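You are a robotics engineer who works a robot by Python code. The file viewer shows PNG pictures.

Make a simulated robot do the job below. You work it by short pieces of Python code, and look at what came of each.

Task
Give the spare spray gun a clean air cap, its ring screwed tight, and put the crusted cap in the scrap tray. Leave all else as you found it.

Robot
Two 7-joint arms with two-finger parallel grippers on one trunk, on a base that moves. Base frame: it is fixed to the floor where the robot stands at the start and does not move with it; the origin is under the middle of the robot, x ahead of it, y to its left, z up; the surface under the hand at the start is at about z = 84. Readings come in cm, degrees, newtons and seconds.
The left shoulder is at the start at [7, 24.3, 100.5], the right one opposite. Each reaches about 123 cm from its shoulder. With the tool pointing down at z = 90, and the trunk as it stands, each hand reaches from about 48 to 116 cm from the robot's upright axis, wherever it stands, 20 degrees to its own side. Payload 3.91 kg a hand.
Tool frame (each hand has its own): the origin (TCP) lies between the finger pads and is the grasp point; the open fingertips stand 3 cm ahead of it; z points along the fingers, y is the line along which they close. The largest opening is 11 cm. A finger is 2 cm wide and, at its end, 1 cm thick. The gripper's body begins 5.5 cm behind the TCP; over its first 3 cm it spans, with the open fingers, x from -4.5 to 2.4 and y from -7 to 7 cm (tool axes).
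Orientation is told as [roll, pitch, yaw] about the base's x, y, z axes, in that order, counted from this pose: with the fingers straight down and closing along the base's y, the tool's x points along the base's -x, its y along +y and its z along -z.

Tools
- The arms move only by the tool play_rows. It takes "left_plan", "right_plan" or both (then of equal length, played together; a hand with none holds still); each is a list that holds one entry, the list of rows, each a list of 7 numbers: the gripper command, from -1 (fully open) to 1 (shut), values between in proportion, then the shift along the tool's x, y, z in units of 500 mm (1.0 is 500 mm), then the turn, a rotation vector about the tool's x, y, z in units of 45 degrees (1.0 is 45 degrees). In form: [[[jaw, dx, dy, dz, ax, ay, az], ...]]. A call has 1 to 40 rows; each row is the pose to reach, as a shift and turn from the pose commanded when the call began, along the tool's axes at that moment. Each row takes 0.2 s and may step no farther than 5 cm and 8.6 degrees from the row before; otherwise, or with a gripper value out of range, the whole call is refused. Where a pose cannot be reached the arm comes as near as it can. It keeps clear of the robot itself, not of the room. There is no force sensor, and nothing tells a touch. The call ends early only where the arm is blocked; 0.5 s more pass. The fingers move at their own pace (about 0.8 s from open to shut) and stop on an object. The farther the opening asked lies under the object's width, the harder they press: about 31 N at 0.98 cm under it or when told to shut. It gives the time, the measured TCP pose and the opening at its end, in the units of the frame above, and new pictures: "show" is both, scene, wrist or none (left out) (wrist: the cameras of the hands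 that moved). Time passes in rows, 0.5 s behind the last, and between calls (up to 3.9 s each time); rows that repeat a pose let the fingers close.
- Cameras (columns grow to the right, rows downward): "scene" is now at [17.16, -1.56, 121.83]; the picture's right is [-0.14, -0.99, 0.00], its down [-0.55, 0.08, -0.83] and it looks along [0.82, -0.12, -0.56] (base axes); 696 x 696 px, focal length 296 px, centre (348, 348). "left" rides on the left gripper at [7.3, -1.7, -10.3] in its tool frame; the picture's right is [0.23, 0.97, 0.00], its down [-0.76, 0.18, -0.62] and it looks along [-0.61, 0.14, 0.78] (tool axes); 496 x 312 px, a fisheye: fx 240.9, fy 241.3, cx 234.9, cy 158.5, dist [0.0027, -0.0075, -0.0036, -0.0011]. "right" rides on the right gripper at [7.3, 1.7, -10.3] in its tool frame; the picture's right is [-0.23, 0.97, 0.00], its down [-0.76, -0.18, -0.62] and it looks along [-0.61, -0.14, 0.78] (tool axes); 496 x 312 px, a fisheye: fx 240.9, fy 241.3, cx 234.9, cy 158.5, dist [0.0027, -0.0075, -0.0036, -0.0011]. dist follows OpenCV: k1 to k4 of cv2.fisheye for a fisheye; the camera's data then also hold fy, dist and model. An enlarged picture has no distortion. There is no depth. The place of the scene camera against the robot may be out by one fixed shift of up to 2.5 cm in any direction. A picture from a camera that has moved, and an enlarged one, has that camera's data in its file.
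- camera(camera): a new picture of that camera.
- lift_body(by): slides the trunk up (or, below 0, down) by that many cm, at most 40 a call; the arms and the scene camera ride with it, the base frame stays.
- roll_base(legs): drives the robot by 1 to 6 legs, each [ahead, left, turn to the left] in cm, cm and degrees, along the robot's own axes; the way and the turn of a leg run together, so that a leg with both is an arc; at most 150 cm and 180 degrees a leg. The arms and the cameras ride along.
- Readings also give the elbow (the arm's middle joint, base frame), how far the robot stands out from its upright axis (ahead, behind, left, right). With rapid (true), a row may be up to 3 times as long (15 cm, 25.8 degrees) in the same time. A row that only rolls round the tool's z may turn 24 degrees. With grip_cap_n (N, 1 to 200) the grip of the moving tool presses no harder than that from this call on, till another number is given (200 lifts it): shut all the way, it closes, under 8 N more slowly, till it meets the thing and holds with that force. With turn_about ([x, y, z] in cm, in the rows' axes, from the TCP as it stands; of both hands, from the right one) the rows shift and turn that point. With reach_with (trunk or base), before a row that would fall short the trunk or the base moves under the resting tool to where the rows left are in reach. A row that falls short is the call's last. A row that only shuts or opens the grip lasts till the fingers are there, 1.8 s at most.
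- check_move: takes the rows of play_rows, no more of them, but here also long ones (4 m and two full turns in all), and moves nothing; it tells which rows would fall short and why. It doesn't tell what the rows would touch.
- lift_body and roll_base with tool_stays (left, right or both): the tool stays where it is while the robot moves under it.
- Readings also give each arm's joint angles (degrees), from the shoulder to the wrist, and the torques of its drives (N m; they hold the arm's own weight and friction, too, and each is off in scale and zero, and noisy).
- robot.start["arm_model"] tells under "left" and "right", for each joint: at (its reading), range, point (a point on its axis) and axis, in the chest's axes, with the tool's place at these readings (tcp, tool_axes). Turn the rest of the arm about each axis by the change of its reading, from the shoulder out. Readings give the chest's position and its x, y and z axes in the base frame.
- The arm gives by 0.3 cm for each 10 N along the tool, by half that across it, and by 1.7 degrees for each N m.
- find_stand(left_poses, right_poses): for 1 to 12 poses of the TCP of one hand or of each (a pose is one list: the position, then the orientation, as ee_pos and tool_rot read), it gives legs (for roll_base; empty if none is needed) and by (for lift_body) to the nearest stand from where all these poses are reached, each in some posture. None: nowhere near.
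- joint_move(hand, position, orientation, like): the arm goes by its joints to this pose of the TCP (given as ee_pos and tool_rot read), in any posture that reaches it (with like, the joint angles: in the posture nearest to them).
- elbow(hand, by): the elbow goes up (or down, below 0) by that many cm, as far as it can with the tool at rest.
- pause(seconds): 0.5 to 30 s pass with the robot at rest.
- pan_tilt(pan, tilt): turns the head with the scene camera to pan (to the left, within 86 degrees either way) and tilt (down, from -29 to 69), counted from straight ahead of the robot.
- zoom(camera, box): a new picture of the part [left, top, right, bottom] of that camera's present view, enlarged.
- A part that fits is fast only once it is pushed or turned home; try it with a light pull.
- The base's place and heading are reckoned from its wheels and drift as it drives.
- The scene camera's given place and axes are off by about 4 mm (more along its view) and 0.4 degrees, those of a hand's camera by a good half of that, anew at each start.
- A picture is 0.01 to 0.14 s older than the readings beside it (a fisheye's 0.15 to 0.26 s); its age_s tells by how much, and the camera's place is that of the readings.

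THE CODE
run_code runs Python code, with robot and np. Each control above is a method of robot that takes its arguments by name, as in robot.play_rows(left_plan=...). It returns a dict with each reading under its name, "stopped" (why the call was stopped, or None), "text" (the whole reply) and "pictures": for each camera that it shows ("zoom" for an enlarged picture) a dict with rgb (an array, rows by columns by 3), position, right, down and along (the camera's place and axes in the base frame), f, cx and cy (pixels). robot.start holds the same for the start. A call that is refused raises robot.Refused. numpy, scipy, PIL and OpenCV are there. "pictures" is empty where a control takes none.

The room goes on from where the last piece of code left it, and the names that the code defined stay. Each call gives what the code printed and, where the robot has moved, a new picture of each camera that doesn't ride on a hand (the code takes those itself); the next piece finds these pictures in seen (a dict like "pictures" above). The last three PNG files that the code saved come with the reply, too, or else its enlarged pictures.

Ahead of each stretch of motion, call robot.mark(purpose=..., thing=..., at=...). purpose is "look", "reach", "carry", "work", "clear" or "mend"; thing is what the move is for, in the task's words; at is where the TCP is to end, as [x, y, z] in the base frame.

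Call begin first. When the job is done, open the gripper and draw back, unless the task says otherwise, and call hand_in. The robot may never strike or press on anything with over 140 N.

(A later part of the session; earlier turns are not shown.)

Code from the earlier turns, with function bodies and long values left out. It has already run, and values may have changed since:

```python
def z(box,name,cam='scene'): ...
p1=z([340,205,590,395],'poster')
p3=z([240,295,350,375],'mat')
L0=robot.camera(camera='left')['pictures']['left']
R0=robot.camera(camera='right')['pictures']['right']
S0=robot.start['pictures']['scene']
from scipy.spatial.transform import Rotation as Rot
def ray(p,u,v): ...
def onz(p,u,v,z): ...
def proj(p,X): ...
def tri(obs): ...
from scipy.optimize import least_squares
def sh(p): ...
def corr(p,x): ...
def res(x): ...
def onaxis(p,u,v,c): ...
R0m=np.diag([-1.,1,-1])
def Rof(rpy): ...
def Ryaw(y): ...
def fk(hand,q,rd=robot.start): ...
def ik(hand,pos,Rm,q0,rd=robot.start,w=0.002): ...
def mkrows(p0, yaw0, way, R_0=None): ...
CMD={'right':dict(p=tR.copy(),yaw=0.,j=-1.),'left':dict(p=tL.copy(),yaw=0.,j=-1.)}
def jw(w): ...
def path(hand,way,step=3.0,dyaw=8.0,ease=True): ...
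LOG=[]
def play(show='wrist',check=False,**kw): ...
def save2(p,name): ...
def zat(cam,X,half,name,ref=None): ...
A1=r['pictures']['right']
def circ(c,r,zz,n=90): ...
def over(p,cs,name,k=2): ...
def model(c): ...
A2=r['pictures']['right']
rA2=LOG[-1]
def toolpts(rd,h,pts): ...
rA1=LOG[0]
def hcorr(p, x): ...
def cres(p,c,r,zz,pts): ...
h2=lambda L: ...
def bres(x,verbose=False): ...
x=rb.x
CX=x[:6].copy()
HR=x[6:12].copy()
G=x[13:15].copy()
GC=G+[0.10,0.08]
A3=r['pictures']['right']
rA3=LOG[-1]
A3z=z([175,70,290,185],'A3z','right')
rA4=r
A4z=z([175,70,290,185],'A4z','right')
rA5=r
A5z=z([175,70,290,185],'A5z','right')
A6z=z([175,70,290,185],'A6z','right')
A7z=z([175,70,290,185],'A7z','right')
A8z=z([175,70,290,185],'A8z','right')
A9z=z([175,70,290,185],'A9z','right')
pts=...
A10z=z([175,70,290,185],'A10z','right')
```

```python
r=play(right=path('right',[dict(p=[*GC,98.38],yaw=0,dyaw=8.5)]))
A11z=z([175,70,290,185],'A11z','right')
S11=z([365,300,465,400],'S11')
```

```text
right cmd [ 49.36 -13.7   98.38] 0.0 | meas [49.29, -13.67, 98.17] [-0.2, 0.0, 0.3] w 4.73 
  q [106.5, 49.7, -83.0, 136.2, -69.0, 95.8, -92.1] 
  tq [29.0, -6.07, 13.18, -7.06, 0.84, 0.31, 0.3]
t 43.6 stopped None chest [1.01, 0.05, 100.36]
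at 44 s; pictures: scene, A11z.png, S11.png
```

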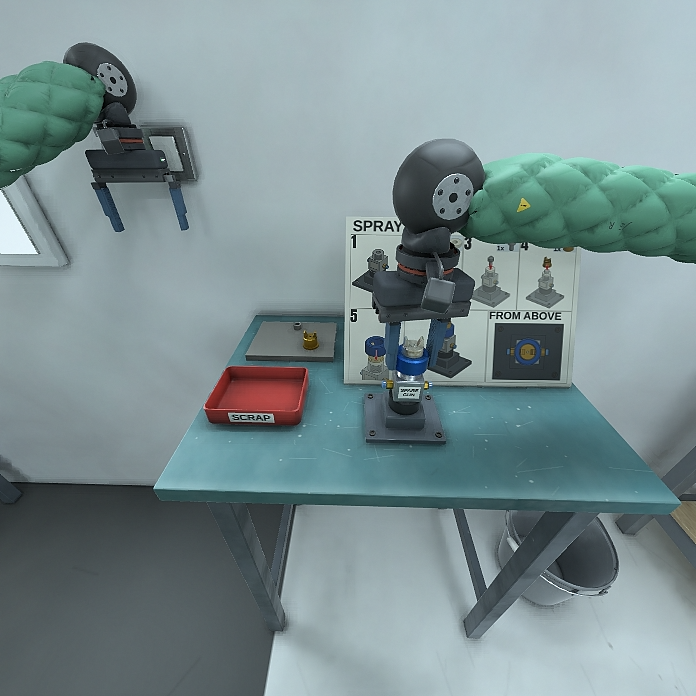

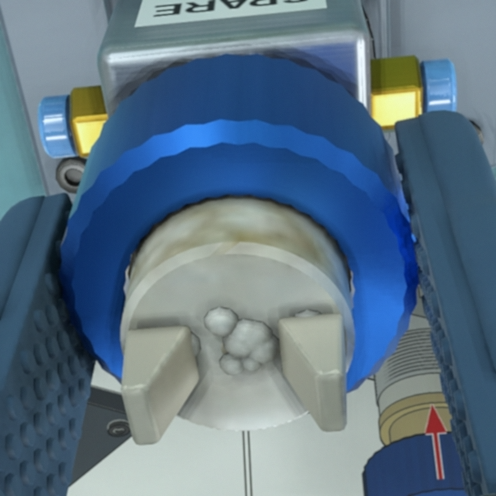

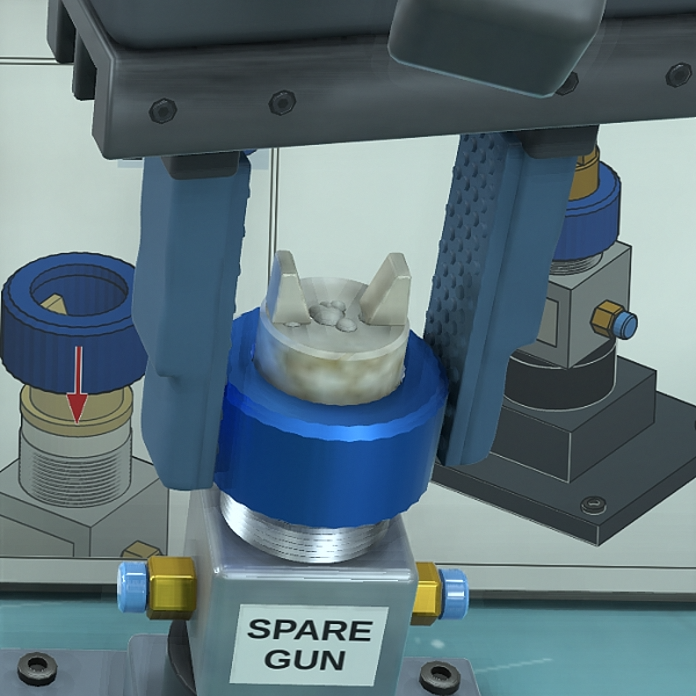

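```python
r=play(right=path('right',[dict(p=[*GC,98.42],yaw=76,dyaw=8.5)]))
A12z=z([175,70,290,185],'A12z','right')
S12=z([365,300,465,400],'S12')
```

```text
right cmd [ 49.36 -13.7   98.42] 76.0 | meas [49.32, -13.69, 98.34] [-0.2, -0.1, 76.2] w 4.73 
  q [100.0, 49.1, -75.9, 136.4, -70.5, 99.8, -166.4] 
  tq [29.49, -3.2, 12.88, -5.7, 0.84, 1.0, 0.24]
t 45.9 stopped None chest [1.02, -0.01, 100.47]
at 46 s; pictures: scene, A12z.png, S12.png
```

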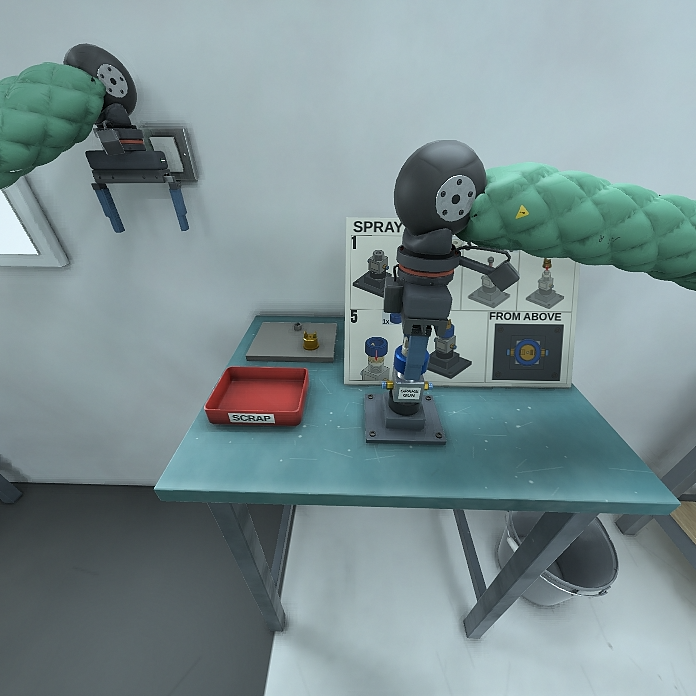

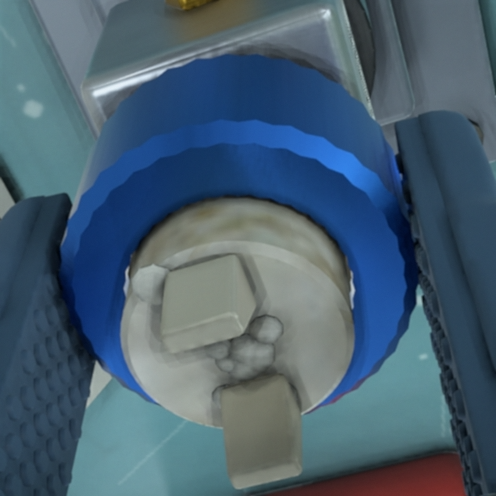

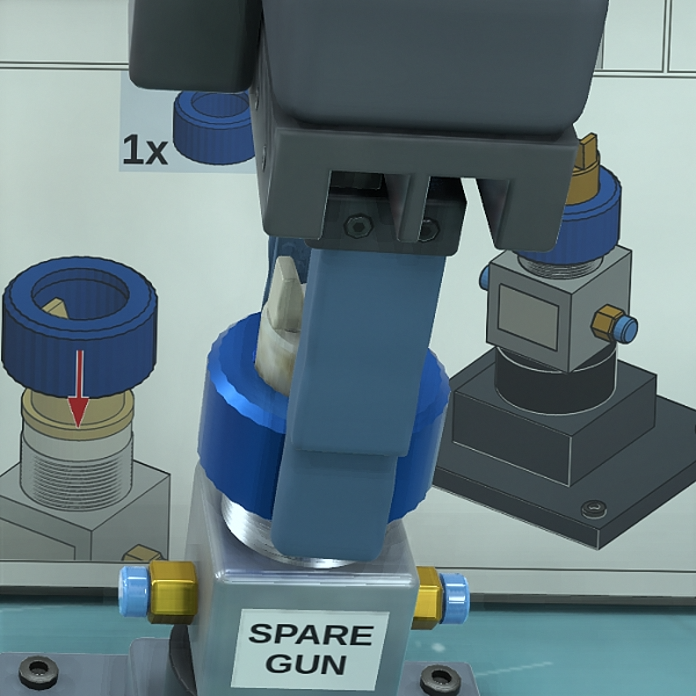

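```python
robot.mark(purpose='work',thing='ring of the spare spray gun (unscrew, fourth stroke)',at=[*G,98.6])
pts=path('right',[dict(p=[*GC,98.08],n=1),dict(j=jw(6.3),n=1),dict(yaw=-235,dyaw=22.5),dict(n=1),dict(j=1,n=1),dict(n=1),dict(p=[*GC,98.3],yaw=-220,n=2),dict(p=[*GC,98.45],yaw=-68,dyaw=8.5)])
print(len(pts))
r=play(right=pts)
A13z=z([175,70,290,185],'A13z','right')
S13=z([365,300,465,400],'S13')
```

```text
39
right cmd [ 49.36 -13.7   98.45] -68.0 | meas [49.36, -13.69, 98.59] [-0.3, 0.1, -67.8] w 4.66 
  q [112.7, 50.0, -89.5, 135.9, -67.3, 91.8, -25.8] 
  tq [25.61, -6.99, 9.18, -7.36, -0.01, 0.34, 0.29]
t 54.8 stopped None chest [0.95, 0.11, 100.35]
at 55 s; pictures: scene, A13z.png, S13.png
```

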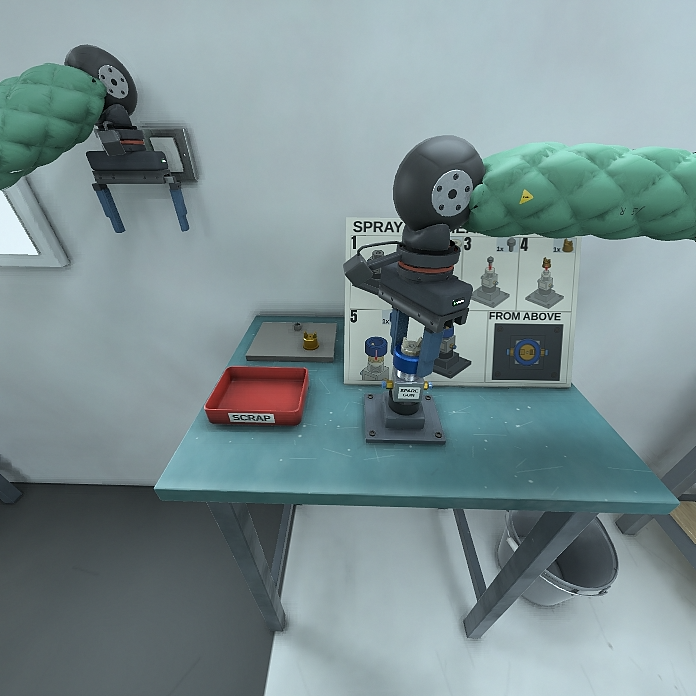

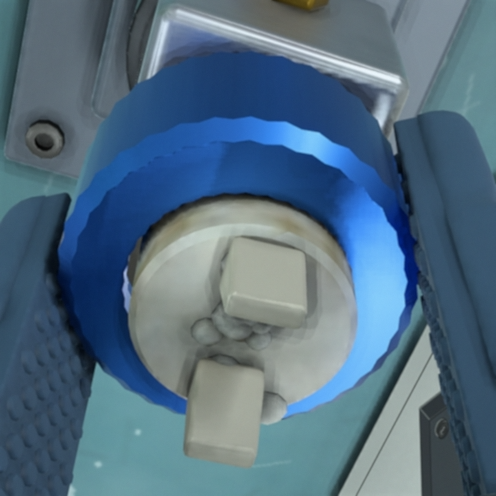

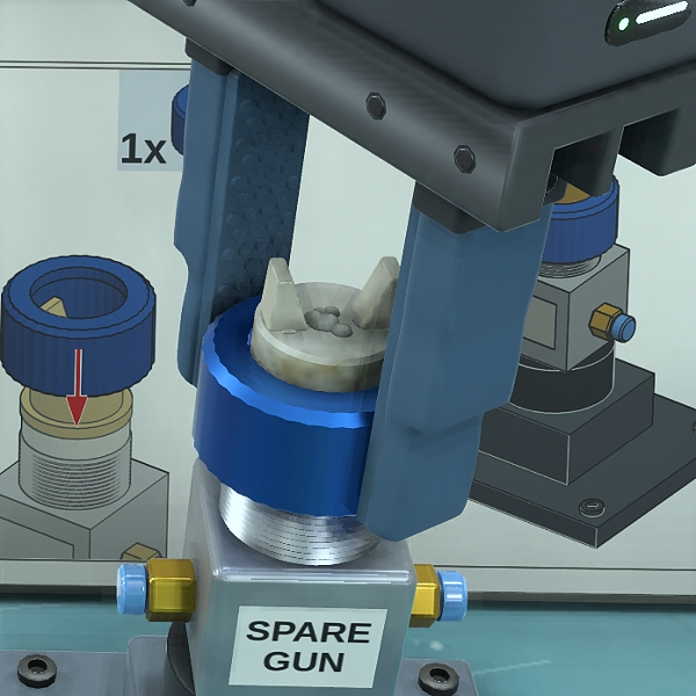

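```python
rFree=LOG[-1]
robot.mark(purpose='carry',thing='ring of the spare spray gun (lift off)',at=[*G,104.8])
r=play(right=path('right',[dict(p=[*(GC+[.03,.01]),100.0],step=0.4),dict(p=[*(GC+[.03,.01]),104.6],step=1.0)]))
A14=r['pictures']['right']
A14z=z([175,50,290,165],'A14z','right')
S14=z([365,300,465,400],'S14')
```

```text
right cmd [ 49.39 -13.69 104.6 ] -68.0 | meas [49.14, -13.68, 104.74] [-0.2, -0.1, -68.0] w 4.66 
  q [116.3, 49.3, -86.2, 132.8, -61.6, 95.3, -26.5] 
  tq [25.15, -7.4, 9.51, -10.05, 0.1, 0.53, 0.32]
t 57.1 stopped None chest [0.95, 0.07, 100.57]
at 57 s; pictures: scene, A14z.png, S14.png
```

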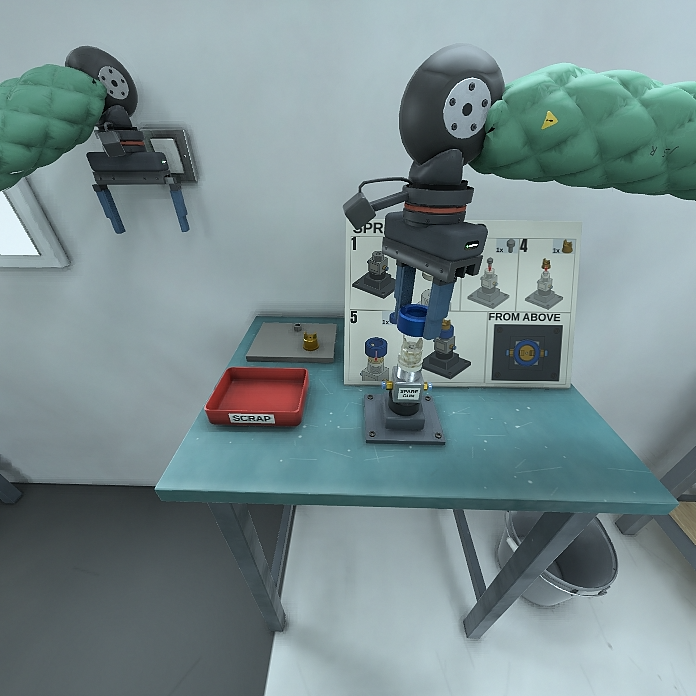

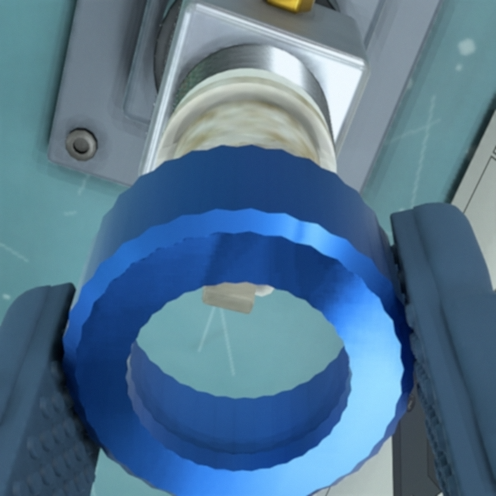

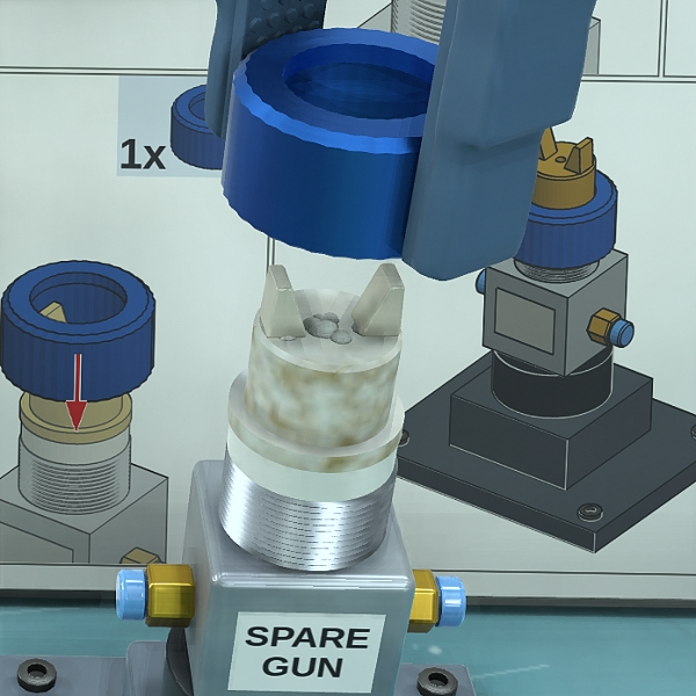

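```python
def smooth(hand,ctrl,n,yaw=None,j=None):
    # Bezier through control points with eased ends
    from math import comb
    c=CMD[hand];P=np.array([c['p']]+[np.array(q,float) for q in ctrl]);m=len(P)-1
    ts=np.linspace(0,1,400);B=np.array([[comb(m,k)*t**k*(1-t)**(m-k) for k in range(m+1)] for t in ts])@P
    s=np.r_[0,np.cumsum(np.linalg.norm(np.diff(B,axis=0),axis=1))]
    out=[];yaw=c['yaw'] if yaw is None else yaw;j=c['j'] if j is None else j
    for i in range(1,n+1):
        t=i/n;e=0.45*t+0.55*(3*t*t-2*t**3)
        p=np.array([np.interp(e*s[-1],s,B[:,k]) for k in range(3)])
        out.append((c['j']+(j-c['j'])*t,p,c['yaw']+(yaw-c['yaw'])*t))
    return out
Rp=smooth('right',[[49.3,-20,106.5],[49,-33,106]],18,yaw=72)
Lp=smooth('left',[[58,12,110],[49.3,-10,108],[*G,104]],22,yaw=-99,j=jw(5.5))
play(check=True,left=Lp,right=Rp)
robot.mark(purpose='reach',thing='crusted cap',at=[*G,99.8])
r=play(left=Lp,right=Rp);rB1=r
B1=r['pictures']['left'];save2(B1,'B1')
B1z=zat('left',[*G,97],50,'B1z',B1)
S15=z([365,300,465,400],'S15')
```

```text
right hand would fall short: row 18, 19, 20, 21, 22 (row 18: joint 6, 7 at its end (1 is at the shoulder); short by 0.8 cm and 9.0 degrees; another posture of the arm reaches the last pose; with reach_with the robot looks for a place from which the rows are in reach)
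left cmd [ 49.26 -13.78 104.  ] -99.0 | meas [51.47, -7.26, 106.93] [0.1, 0.2, -80.9] w 6.49 
  q [110.4, 23.3, -78.9, 118.7, 115.3, -97.2, 17.9] 
  tq [39.77, 2.58, 14.47, -6.65, 0.32, -0.26, 0.02]
right cmd [ 49. -33. 106.] 72.0 | meas [48.82, -32.2, 106.14] [0.1, 0.5, 62.6] w 4.66 
  q [91.8, 67.2, -55.6, 132.4, -63.8, 115.5, -171.3] 
  tq [21.26, -1.87, 8.94, -8.43, -0.08, 0.57, 0.31]
t 62.3 stopped None chest [0.85, -0.24, 100.15]
at 62 s; pictures: scene, B1.png, B1z.png, S15.png
```

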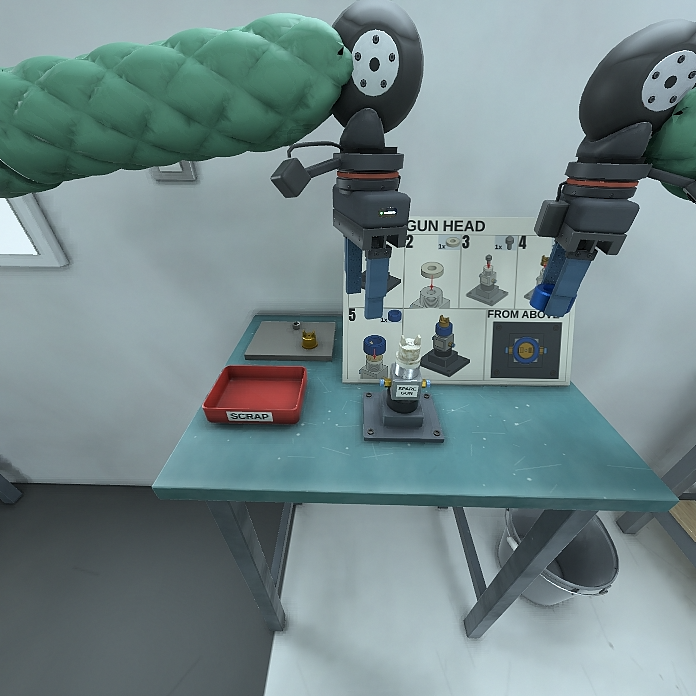

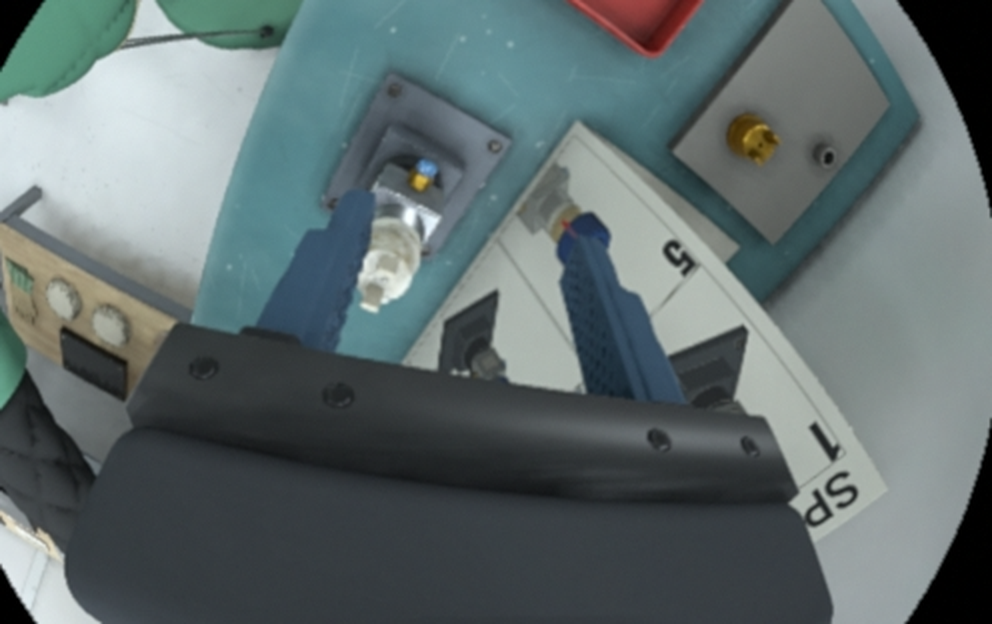

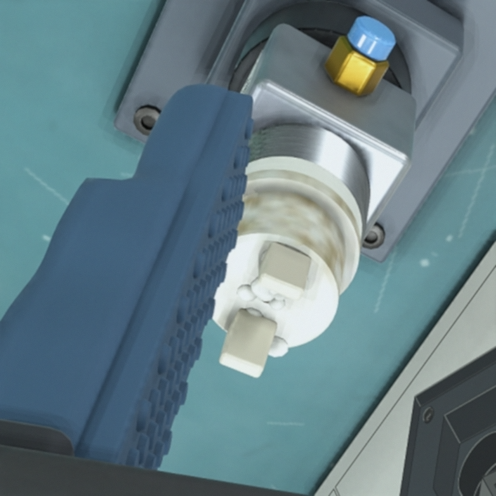

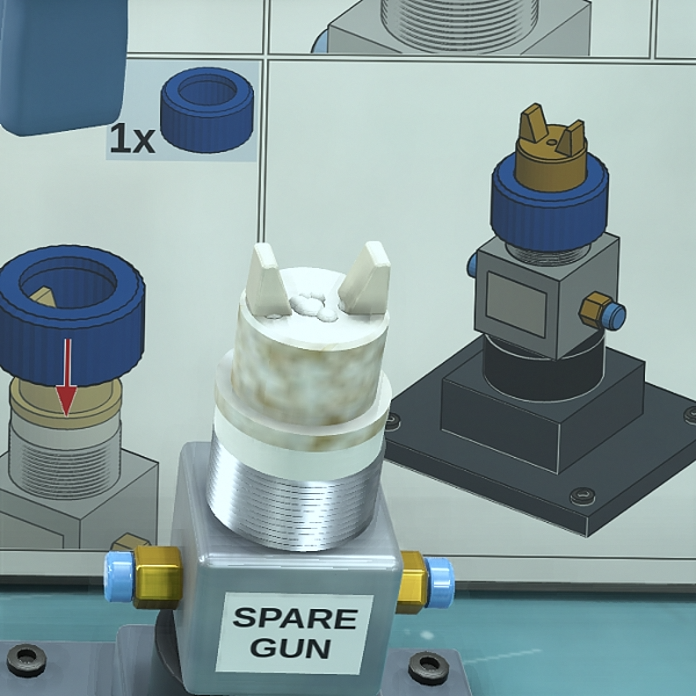

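```python
print(rB1['text'])
print(Lp[17],Rp[17])
B1c=z([350,45,430,105],'B1c','left')
FL1=z([150,80,210,140],'FL1','left');FL2=z([260,100,320,160],'FL2','left')
w=rB1['left_width']/2
for p,s in ((FL1,-1),(FL2,1)):
    print(proj(p,toolpts(rB1,'left',[[1,s*w,3],[-1,s*w,3]])))
```

```text
time_s: 62.3
left_ee_pos: [51.47, -7.26, 106.93]
left_tool_rot: [0.1, 0.2, -80.9]
left_width: 6.49
left_joint angles: [110.4, 23.3, -78.9, 118.7, 115.3, -97.2, 17.9]
left_joint torques: [39.77, 2.58, 14.47, -6.65, 0.32, -0.26, 0.02]
left_elbow: [54.43, 42.2, 118.68]
right_ee_pos: [48.82, -32.2, 106.14]
right_tool_rot: [0.1, 0.5, 62.6]
right_width: 4.66
right_joint angles: [91.8, 67.2, -55.6, 132.4, -63.8, 115.5, -171.3]
right_joint torques: [21.26, -1.87, 8.94, -8.43, -0.08, 0.57, 0.31]
right_elbow: [30.63, -72.67, 102.82]
right hand out of reach, approached as far as the arm can: row 18 (row 18: joint 6, 7 at its end (1 is at the shoulder); short by 0.8 cm and 9.0 degrees)
left joints allow a turn about the tool's z of: [190.0, -200.0]
right joints allow a turn about the tool's z of: [350.0, 0.0]
trunk travel left (down, up): [-45.0, 49.0]
robot x, y, heading: [-0.16, -0.02, 0.0]
stands out: [64.1, 27.0, 49.8, 82.3]
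chest position: [0.85, -0.24, 100.15]
chest axes: [[1.0, 0.0, -0.008], [0.0, 1.0, 0.0027], [0.008, -0.0027, 1.0]]
head pan, tilt: [-8.1, 33.4]
(-0.18181818181818177, array([ 51.3 ,  -7.3 , 106.77]), -81.0) (1.0, array([ 49., -33., 106.]), 72.0)
[[321.85 145.7 ]
 [297.7  362.03]]
[[234.51 150.61]
 [151.6  346.86]]
at 62 s; pictures: B1c.png, FL1.png, FL2.png
```

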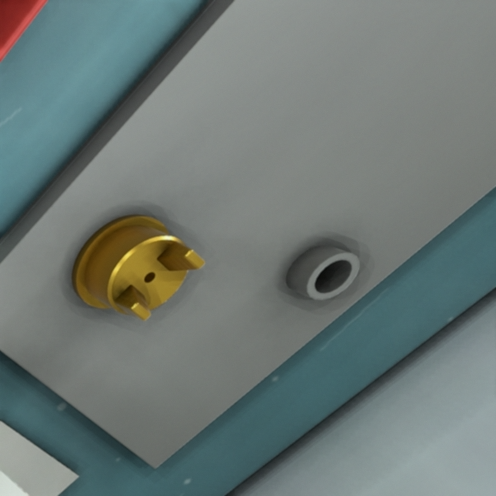

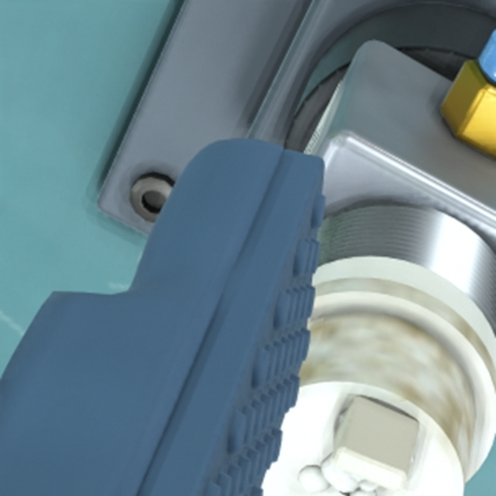

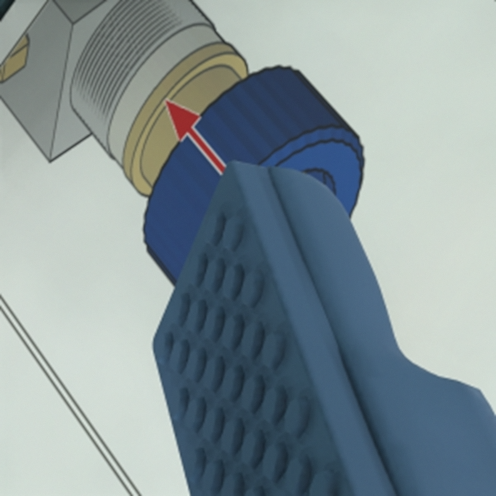

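```python
CMD['left']=dict(p=Lp[17][1].copy(),yaw=Lp[17][2],j=Lp[17][0])
CMD['right']=dict(p=np.array([48.9,-32.2,105.98]),yaw=62.6,j=1.0)
def chk(**kw):
    plans={h+'_plan':[mkrows(CMD[h]['p'],CMD[h]['yaw'],v)] for h,v in kw.items()}
    t=robot.check_move(**plans)['text']
    assert t.startswith('every row is in reach'),t
Lp=smooth('left',[[49.3,-13.3,106.5],[49.15,-13.75,102.3]],6,yaw=-99,j=jw(5.4))
chk(left=Lp)
robot.mark(purpose='reach',thing='crusted cap',at=[*G,99.6])
r=play(left=Lp);rB2=r
B2=r['pictures']['left'];save2(B2,'B2')
B2z=zat('left',[*G,97],55,'B2z',B2)
over(B2z,[(G,1.47,98.47,'lime'),(G,1.75,96.3,'red'),(G,1.7,95.3,'yellow')],'o1')
```

```text
left cmd [ 49.15 -13.75 102.3 ] -99.0 | meas [49.11, -13.62, 102.4] [-0.2, 0.1, -99.1] w 5.41 
  q [106.1, 15.8, -79.5, 118.4, 110.5, -95.3, 5.9] 
  tq [40.27, 4.08, 14.51, -6.1, 0.37, -0.33, -0.02]
t 64.3 stopped None chest [0.9, -0.3, 100.56]
at 64 s; pictures: scene, B2.png, B2z.png, o1.png
```

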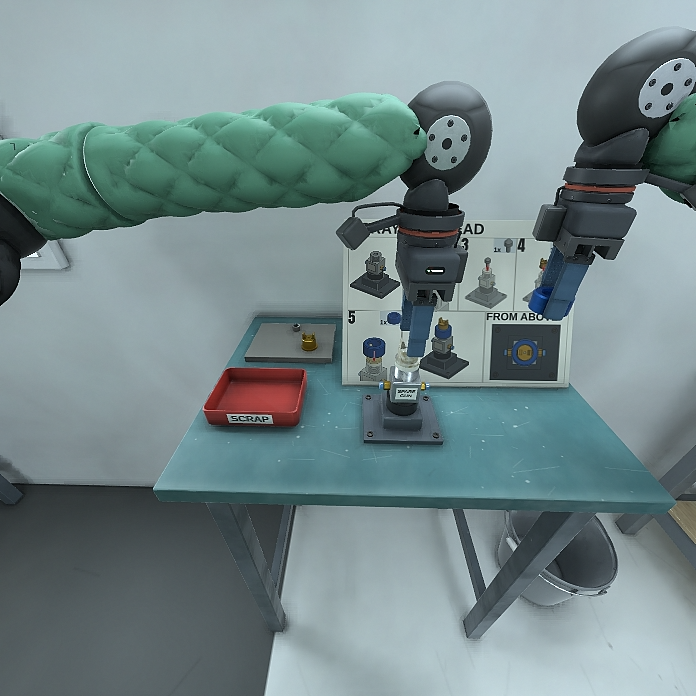

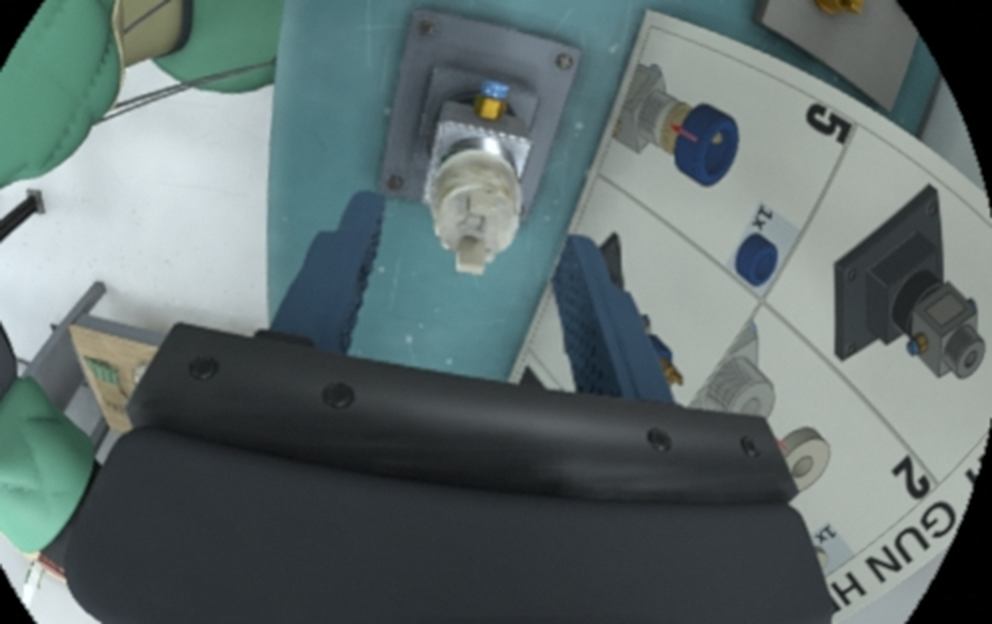

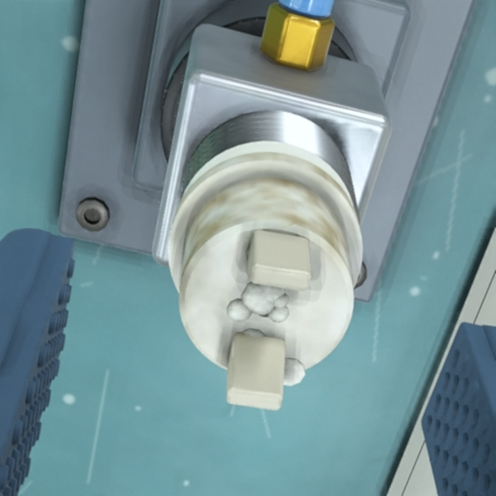

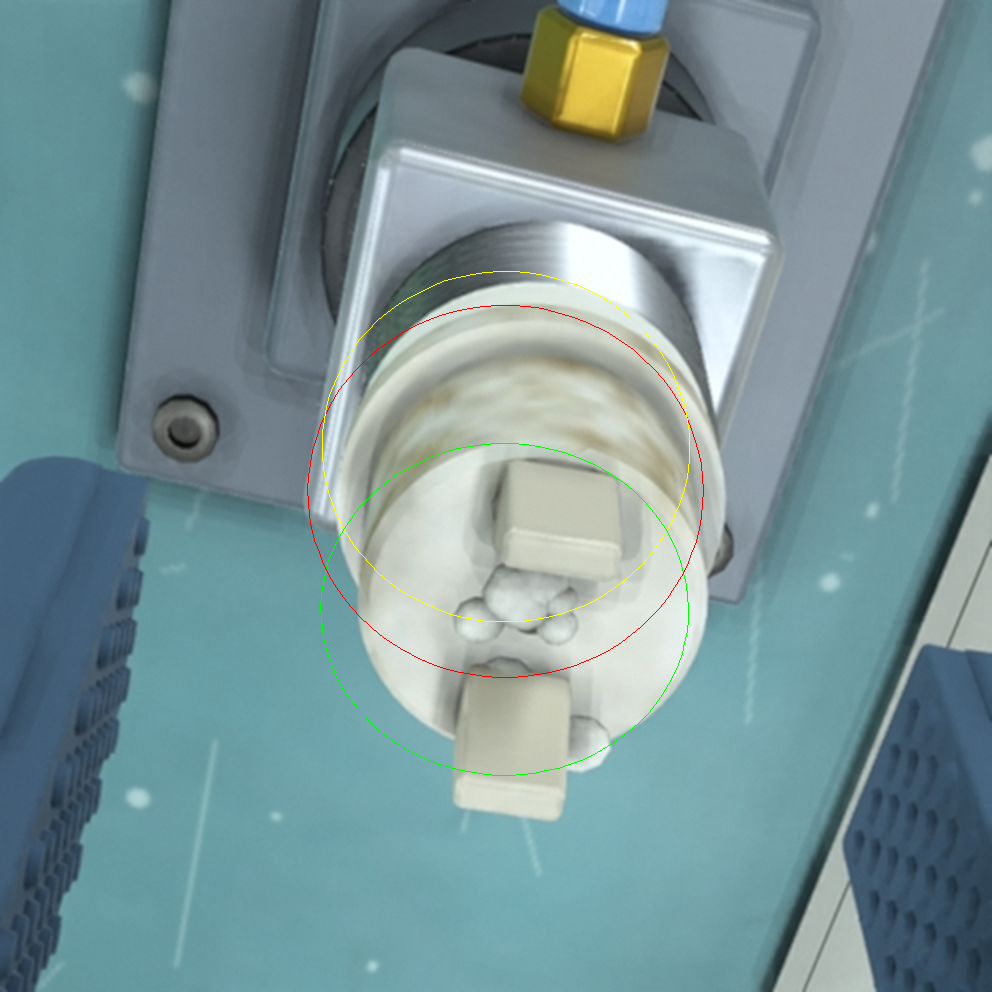

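```python
xg=x.copy()
def screw(i,j):
    yaw,a,b=xg[20:23];cy,sy=np.cos(np.radians(yaw)),np.sin(np.radians(yaw))
    return np.r_[xg[13:15]+np.array([cy,sy])*a*i+np.array([-sy,cy])*b*j,xg[19]]
capB2=h2([(360,600),(708,605),(450,452),(400,695),(660,705),(680,510),(385,510)])
capB1=[(338,295),(300,236),(240,237),(320,337),(334,268)]
S16=z([365,300,465,400],'S16')
def lres(y,v=False):
    hl=y[:6];n1=y[6:12];n2=y[12:18];cc=y[18:20];dg=y[20:23];dl=y[23];R=[]
    b1=lambda p:corr(hcorr(p,hl),n1+np.r_[dg,0,0,0]);b2=lambda p:corr(hcorr(p,hl),n2+np.r_[dg,0,0,0])
    w=rB1['left_width']/2+dl;T=lambda P:toolpts(rB1,'left',P)
    R.append((proj(hcorr(FL1,hl),T([[1,-w,3]]))-[(325,157)]).ravel()/6)
    R.append((proj(hcorr(FL2,hl),T([[1,w,3],[-1,w,3]]))-[(231,160),(153,345)]).ravel()/6)
    w=rB2['left_width']/2+dl;T=lambda P:toolpts(rB2,'left',P)
    R.append((proj(hcorr(B2z,hl),T([[1,-w,3],[1,w,3],[-1,w,3]]))-[(74,239),(462,322),(421,423)]).ravel()/3)
    R.append(cres(b2(B2z),cc,1.47,98.47,capB2)/.03);R.append(cres(b1(B1z),cc,1.47,98.47,capB1)/.05)
    R.append((proj(b2(B2z),screw(-1,-1))[0]-(92.5,214))/2)
    R.append((proj(b2(B2),[screw(-1,1),screw(1,1)])-h2([(427,27),(564,61)])).ravel()/.8)
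    R.append((proj(b1(B1z),[screw(-1,-1),screw(1,-1)])-[(147,119),(372,236)]).ravel()/2.5)
    R.append((proj(b1(B1),[screw(-1,1),screw(1,1)])-h2([(394,89),(494,146)])).ravel()/.8)
    R+=[hl[:3]/[.2,.2,.4],hl[3:]/.25,n1[:3]/.07,n1[3:]/.15,n2[:3]/.07,n2[3:]/.15,(cc-G)/.1,dg/.1,[(dl-.11)/.04]]
    if v:
        for q in R: print(np.array(q))
    return np.concatenate(R)
rl=least_squares(lres,np.r_[np.zeros(18),G,0,0,0,.11]);y=rl.x;lres(y,True)
print('HL',y[:6],'cap',y[18:20],'dg',y[20:23],'n2',y[12:18],y[23])
HL=y[:6].copy()
print('cap in left-hand terms',y[18:20]-y[20:22]-y[12:14],'z',98.47-y[22]-y[14])
```

```text
[0.9  0.68]
[4.56 1.2  4.04 1.67]
[ 0.46 -0.79 -4.59 -2.   -4.63 -1.08]
[-0.81 -0.6   0.33 -0.98 -0.13 -1.12 -0.25]
[-1.52  1.35 -0.87  0.6   0.19]
[-0.29 -0.61]
[-0.45  0.39  0.23  0.29]
[ 0.59  0.08 -0.87 -1.1 ]
[0.19 1.17 0.55 0.64]
[-0.69 -0.02 -1.51]
[-0.05 -0.27  0.36]
[ 0.47 -0.37 -0.17]
[-0.14 -0.51  0.05]
[-0.58 -0.23  0.9 ]
[-0.27  0.57 -0.32]
[-0.06  0.72]
[-0.15 -0.86  1.05]
[2.3]
HL [-0.14 -0.   -0.6  -0.01 -0.07  0.09] cap [ 49.25 -13.71] dg [-0.01 -0.09  0.1 ] n2 [-0.04 -0.02  0.06 -0.04  0.09 -0.05] 0.20218159018798743
cap in left-hand terms [ 49.31 -13.6 ] z 98.30237951011802
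at 64 s; pictures: S16.png
```

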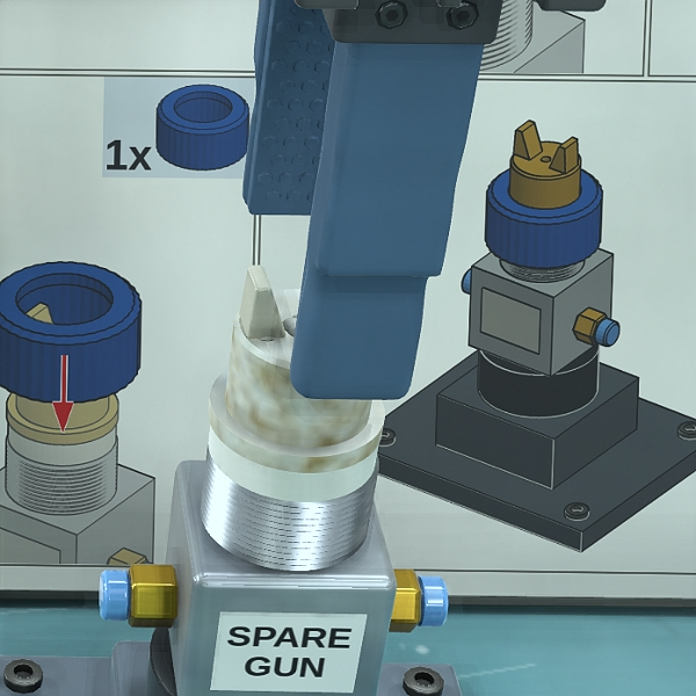

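```python
B2y=z([170,70,310,170],'B2y','left')
w=rB2['left_width']/2
print(proj(B2y,toolpts(rB2,'left',[[1,-w,3],[1,w,3],[-1,w,3]])))
print(proj(B2z,toolpts(rB2,'left',[[1,-w,3],[1,w,3],[-1,w,3]])))
print(proj(B2,toolpts(rB2,'left',[[1,-w,3],[1,w,3],[-1,w,3]]))*2)
w=rB1['left_width']/2
print(proj(B1,toolpts(rB1,'left',[[1,-w,3],[1,w,3],[-1,w,3]]))*2)
print({k:v for k,v in B2y.items() if k!='rgb'})
rr=robot.camera(camera='left');print(rr['text'])
```

```text
[[ 84.29 170.22]
 [373.19 232.59]
 [339.8  319.27]]
[[ 71.38 228.1 ]
 [433.17 306.21]
 [391.35 414.76]]
[[384.78 189.96]
 [555.95 225.74]
 [536.99 276.91]]
[[376.12 190.25]
 [579.07 232.93]
 [559.05 282.94]]
{'position': array([ 48.78,  -6.28, 112.76]), 'right': array([ 1.  ,  0.07, -0.  ]), 'down': array([ 0.06, -0.78,  0.62]), 'along': array([ 0.04, -0.62, -0.78]), 'f': 790.4, 'cx': 228.6, 'cy': 385.5, 'age_s': 0.193}
taken
at 64 s; pictures: B2y.png
```

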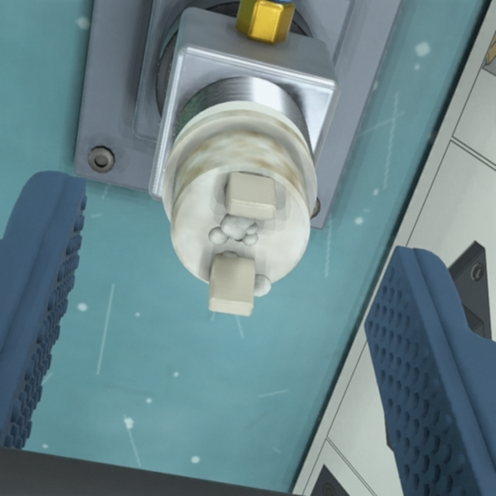

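```python
rB3=robot.pause(seconds=0.6);print(rB3['left_width'],rB3['left_ee_pos'],rB3['left_tool_rot'],rB3['right_ee_pos'],rB3['right_tool_rot'])
B3y=z([170,70,310,170],'B3y','left')
w=rB3['left_width']/2
print(proj(B3y,toolpts(rB3,'left',[[1,-w,3],[1,w,3],[-1,w,3]])))
w=4.65/2+.11
print(proj(hcorr(A3z,HR),toolpts(rA3,'right',[[1,-w,3],[1,w,3]])))
```

```text
5.41 [49.12, -13.62, 102.4] [-0.2, 0.1, -99.1] [48.79, -32.2, 106.17] [0.1, 0.5, 62.6]
[[ 84.77 170.01]
 [373.45 232.42]
 [340.03 319.06]]
[[ 62.97 195.44]
 [390.22 124.73]]
at 65 s; pictures: scene, B3y.png
```

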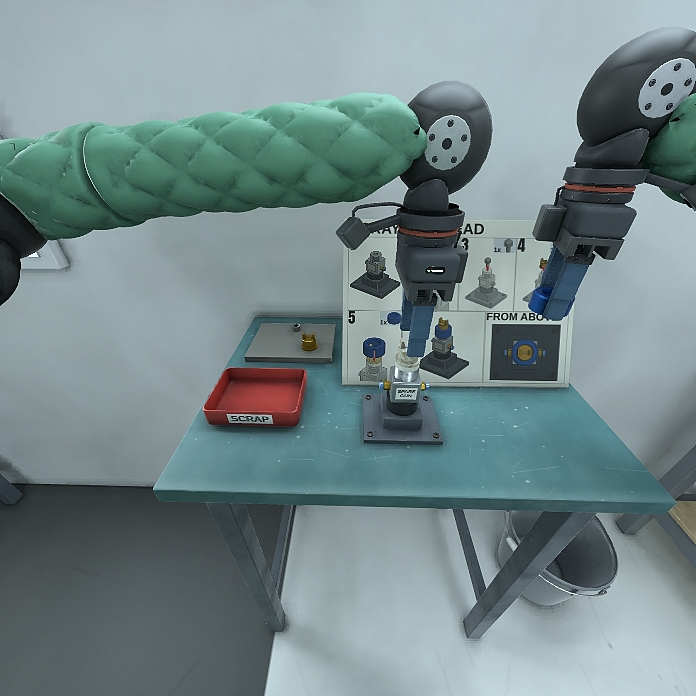

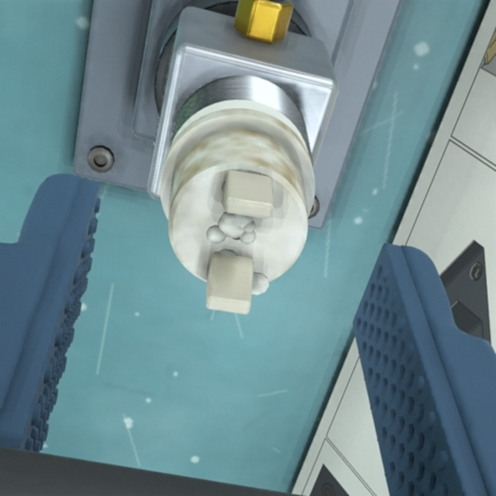

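```python
for n,rd,h,p in [('L0',robot.start,'left',L0),('B1',rB1,'left',B1),('B2',rB2,'left',B2),('B3',rB3,'left',B3y),('R0',robot.start,'right',R0),('A1',rA1,'right',A1),('A2',rA2,'right',A2),('A3',rA3,'right',A3),('A4',rA4,'right',A4z),('A5',rA5,'right',A5z),('A13',rFree,'right',A13z)]:
    Rm=Rof(rd[h+'_tool_rot']);print(n,Rm.T@(p['position']-rd[h+'_ee_pos']),np.array2string(Rm.T@p['right'],precision=4),np.array2string(Rm.T@p['along'],precision=4))
```

```text
L0 [  7.1   -1.74 -10.39] [ 0.2273  0.9738 -0.0002] [-0.6067  0.1418  0.7821]
B1 [  7.26  -1.79 -10.37] [ 0.226   0.974  -0.0001] [-0.6077  0.1411  0.7815]
B2 [  7.21  -1.52 -10.34] [ 0.227   0.9739 -0.    ] [-0.6085  0.1418  0.7807]
B3 [  7.21  -1.53 -10.35] [ 0.2273  0.9738 -0.0001] [-0.6085  0.142   0.7808]
R0 [  7.24   1.73 -10.13] [-0.2281  0.9736  0.0027] [-0.6066 -0.1444  0.7817]
A1 [  7.13   1.72 -10.15] [-0.2291  0.9734  0.0013] [-0.6052 -0.1435  0.7831]
A2 [  7.28   1.66 -10.33] [-0.2255  0.9742  0.0003] [-0.6087 -0.1411  0.7807]
A3 [  7.29   1.73 -10.2 ] [-0.2276  0.9737 -0.0009] [-0.6091 -0.1416  0.7803]
A4 [  7.25   1.75 -10.15] [-0.2292  0.9733 -0.0017] [-0.6056 -0.1412  0.7832]
A5 [  7.38   1.71 -10.19] [-0.2292  0.9734 -0.0019] [-0.6066 -0.1414  0.7823]
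A13 [  7.35   1.56 -10.25] [-0.2276  0.9737  0.0001] [-0.6065 -0.1418  0.7823]
at 65 s; pictures: none, as the robot has not moved
```

```python
NOM={'left':dict(position=np.array([7.27,-1.69,-10.28]),right=np.array([.2273,.9738,0]),along=np.array([-.6078,.1418,.7813])),
     'right':dict(position=np.array([7.27,1.69,-10.28]),right=np.array([-.2273,.9738,0]),along=np.array([-.6078,-.1418,.7813]))}
for h in NOM: NOM[h]['down']=np.cross(NOM[h]['along'],NOM[h]['right'])
def tcam(p,h): q=dict(p);q.update(NOM[h]);return q
def tcp_from(p,h):
    B=np.stack([p['right'],p['down'],p['along']],1);N=np.stack([NOM[h][k] for k in('right','down','along')],1)
    Rm=B@N.T;return p['position']-Rm@NOM[h]['position'],Rot.from_matrix(Rm@R0m).as_euler('xyz',degrees=True)
for p in (A3z,A4z,A5z,A6z,A7z,A8z,A9z,A10z,A11z,A12z,A13z,A14z): print(*tcp_from(p,'right'))
for p in (B1,B2,B3y): print(*tcp_from(p,'left'))
def lres(y,v=False):
    hl=y[:6];n1=y[6:12];n2=y[12:18];cc=y[18:20];dg=y[20:23];dl=y[23];R=[]
    b1=lambda p:corr(hcorr(p,hl),n1+np.r_[dg,0,0,0]);b2=lambda p:corr(hcorr(p,hl),n2+np.r_[dg,0,0,0])
    tc=lambda p:hcorr(tcam(p,'left'),hl)
    w=rB1['left_width']/2+dl
    R.append((proj(tc(FL1),[[1,-w,3]])-[(325,157)]).ravel()/6)
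    R.append((proj(tc(FL2),[[1,w,3],[-1,w,3]])-[(231,160),(153,345)]).ravel()/6)
    w=rB2['left_width']/2+dl
    R.append((proj(tc(B3y),[[1,-w,3],[1,w,3],[-1,w,3]])-[(102,182),(386,243),(353,324)]).ravel()/2.5)
    R.append(cres(b2(B2z),cc,1.47,98.47,capB2)/.03);R.append(cres(b1(B1z),cc,1.47,98.47,capB1)/.05)
    R.append((proj(b2(B2z),screw(-1,-1))[0]-(92.5,214))/2)
    R.append((proj(b2(B2),[screw(-1,1),screw(1,1)])-h2([(427,27),(564,61)])).ravel()/.8)
    R.append((proj(b1(B1z),[screw(-1,-1),screw(1,-1)])-[(147,119),(372,236)]).ravel()/2.5)
    R.append((proj(b1(B1),[screw(-1,1),screw(1,1)])-h2([(394,89),(494,146)])).ravel()/.8)
    R+=[hl[:3]/[.2,.2,.4],hl[3:]/.25,n1[:3]/.07,n1[3:]/.15,n2[:3]/.07,n2[3:]/.15,(cc-G)/.1,dg/.1,[(dl-.11)/.04]]
    if v:
        for q in R: print(np.array(q))
    return np.concatenate(R)
rl=least_squares(lres,np.r_[np.zeros(18),G,0,0,0,.11]);y=rl.x;lres(y,True)
print('HL',y[:6],'cap',y[18:20],'dg',y[20:23],'n2',y[12:18],y[23])
HL=y[:6].copy()
def fit_tool(p,h,pts,r,zz=None,H=None):
    # circle of radius r square to the tool's z, in the tool's frame
    q=hcorr(tcam(p,h),H if H is not None else (HL if h=='left' else HR))
    f=lambda c:cres(q,c[:2],r,c[2] if zz is None else zz,pts)
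    s=least_squares(f,[0,0,2.]);return s.x,s.fun
print(fit_tool(B2z,'left',capB2,1.47))
```

```text
[ 49.34 -13.72  97.89] [ -0.27  -0.   124.89]
[ 49.25 -13.61  97.91] [-0.27  0.04 -9.81]
[ 49.17 -13.78  98.  ] [-0.18  0.06 71.78]
[ 49.28 -13.73  97.94] [  0.23   0.13 124.86]
[ 49.29 -13.7   97.93] [   0.12    0.04 -149.82]
[ 49.33 -13.78  98.01] [ 0.01  0.   -9.78]
[ 49.32 -13.65  98.11] [-0.05 -0.17 73.93]
[ 49.29 -13.71  98.12] [  -0.06    0.03 -110.05]
[ 49.33 -13.69  98.19] [-0.23  0.13  0.3 ]
[ 49.26 -13.74  98.16] [-0.26  0.01 76.31]
[ 49.2  -13.65  98.54] [ -0.29   0.19 -67.82]
[ 49.26 -13.57 104.63] [ -0.02   0.21 -68.02]
[ 51.36  -7.28 107.02] [  0.1    0.23 -80.97]
[ 49.26 -13.71 102.47] [ -0.19   0.05 -99.12]
[ 49.27 -13.71 102.48] [ -0.18   0.05 -99.1 ]
[ 0.39 -0.09]
[ 0.23 -0.18 -0.06  0.44]
[-0.49 -0.31 -0.01 -0.39  0.07  0.22]
[-0.71 -0.49  0.38 -0.85 -0.01 -1.04 -0.19]
[-1.5   1.34 -0.86  0.67  0.19]
[-0.25 -0.68]
[-0.45  0.45  0.13  0.32]
[ 0.69  0.04 -0.88 -1.17]
[0.2  1.23 0.48 0.65]
[-0.56  0.43 -1.65]
[ 0.02 -0.37  0.31]
[ 0.4  -0.3  -0.26]
[-0.01 -0.47  0.02]
[-0.58 -0.16  0.67]
[-0.14  0.59 -0.32]
[0.05 0.58]
[-0.26 -0.66  0.59]
[-0.35]
HL [-0.11  0.09 -0.66  0.   -0.09  0.08] cap [ 49.26 -13.72] dg [-0.03 -0.07  0.06] n2 [-0.04 -0.01  0.05 -0.02  0.09 -0.05] 0.09619764430578533
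(array([0.03, 0.11, 4.23]), array([-0.01, -0.  ,  0.02, -0.01,  0.02, -0.02,  0.  ]))
at 65 s; pictures: none, as the robot has not moved
```

```python
q=corr(S15,CX)
def zfit(q,c,r,uv):
    return least_squares(lambda t:cres(q,c,r,t[0],[uv]),[99.]).x[0]
from scipy.optimize import brentq
def znear(q,c,r,uv):
    o,d=ray(q,*uv);a=d[:2]@d[:2];b=2*d[:2]@(o[:2]-c);cc=(o[:2]-c)@(o[:2]-c)-r*r
    t=(-b-np.sqrt(b*b-4*a*cc))/(2*a);return round(float((o+t*d)[2]),2)
for n,r_,uv in [('top',1.47,(310,349)),('junction',1.47,(304,424)),('flange top',1.77,(301,437)),('flange bot',1.77,(300,451)),('washer bot',1.72,(297,481)),('thread bot',1.72,(292,550))]:
    print(n,znear(q,G,r_,uv))
P3=corr(p3,CX);b1c=hcorr(B1c,HL)
print('clean cap hole',tri([(P3,444.5,359),(b1c,149.5,277.5)]))
h1=tri([(P3,410,324),(b1c,195,261)]);h2_=tri([(P3,476,325),(b1c,141,311)]);print(h1,h2_)
d=h1[0]-h2_[0];print('horn line yaw',np.degrees(np.arctan2(-d[0],d[1])))
print('mat corner',tri([(P3,611,274),(b1c,158,467)]),tri([(P3,590,489),(hcorr(B1,HL),671/2,151/2)]))
b1=hcorr(B1,HL)
print('poster top left',tri([(corr(p1,CX),17,118),(b1,887/2,489/2)]),'bottom left',tri([(corr(p1,CX),11,579),(b1,577/2,121/2)]))
print('foot end',onz(b1,739/2,248/2,84.2))
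print('tray corner',tri([(corr(S0,CX),308,370),(b1,652/2,52/2)]))
```

```text
top 98.46
junction 96.69
flange top 96.59
flange bot 96.25
washer bot 95.48
thread bot 93.71
clean cap hole (array([70.99,  0.07, 87.56]), [0.06, 0.06])
(array([70.98,  1.11, 89.02]), [0.07, 0.07]) (array([70.51, -1.01, 89.08]), [0.09, 0.09])
horn line yaw -12.408862870613682
mat corner (array([80.42, -6.53, 84.99]), [0.07, 0.07]) (array([65.91, -4.2 , 85.42]), [0.12, 0.12])
poster top left (array([ 74.33,  -8.05, 110.31]), [0.03, 0.03]) bottom left (array([58.67, -5.48, 84.65]), [0.08, 0.08])
foot end [77.77 -8.6  84.2 ]
tray corner (array([60.13,  1.17, 87.3 ]), [0.33, 0.33])
at 65 s; pictures: none, as the robot has not moved
```

```python
GL=np.array([49.25,-13.72])
robot.mark(purpose='reach',thing='crusted cap',at=[*GL,99.9])
r=play(show='none',left=path('left',[dict(p=[*GL,99.8],j=jw(4.2),n=3),dict(n=1),dict(j=1,n=1),dict(n=2)]));rB4=r
B4z=z([185,85,295,195],'B4z','left');print(tcp_from(B4z,'left'))
robot.mark(purpose='carry',thing='crusted cap (lift off the gun)',at=[*GL,104.5])
r=play(left=path('left',[dict(p=[*GL,101],step=0.4),dict(p=[*GL,104.4],step=1.2)]));rB5=r
B5z=z([185,65,295,175],'B5z','left');print(tcp_from(B5z,'left'))
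S17=z([365,300,465,400],'S17')
```

```text
left cmd [ 49.25 -13.72  99.8 ] -99.0 | meas [49.24, -13.68, 100.02] [0.3, 0.3, -99.1] w 2.8 
  q [104.7, 15.8, -80.9, 119.7, 108.2, -94.3, 6.5] 
  tq [40.66, 4.88, 15.1, -4.43, 0.38, -0.39, 0.01]
t 66.8 stopped None chest [0.91, -0.31, 100.56]
(array([ 49.25, -13.65, 100.04]), array([  0.19,   0.36, -99.1 ]))
left cmd [ 49.25 -13.72 104.4 ] -99.0 | meas [49.25, -13.74, 104.53] [0.2, 0.3, -99.1] w 2.8 
  q [107.7, 15.6, -78.4, 117.2, 112.2, -96.4, 5.4] 
  tq [40.18, 4.56, 15.23, -6.56, 0.3, -0.45, -0.02]
t 68.5 stopped None chest [0.84, -0.37, 100.36]
(array([ 49.28, -13.82, 104.61]), array([  0.02,   0.33, -99.13]))
at 68 s; pictures: scene, B4z.png, B5z.png, S17.png
```

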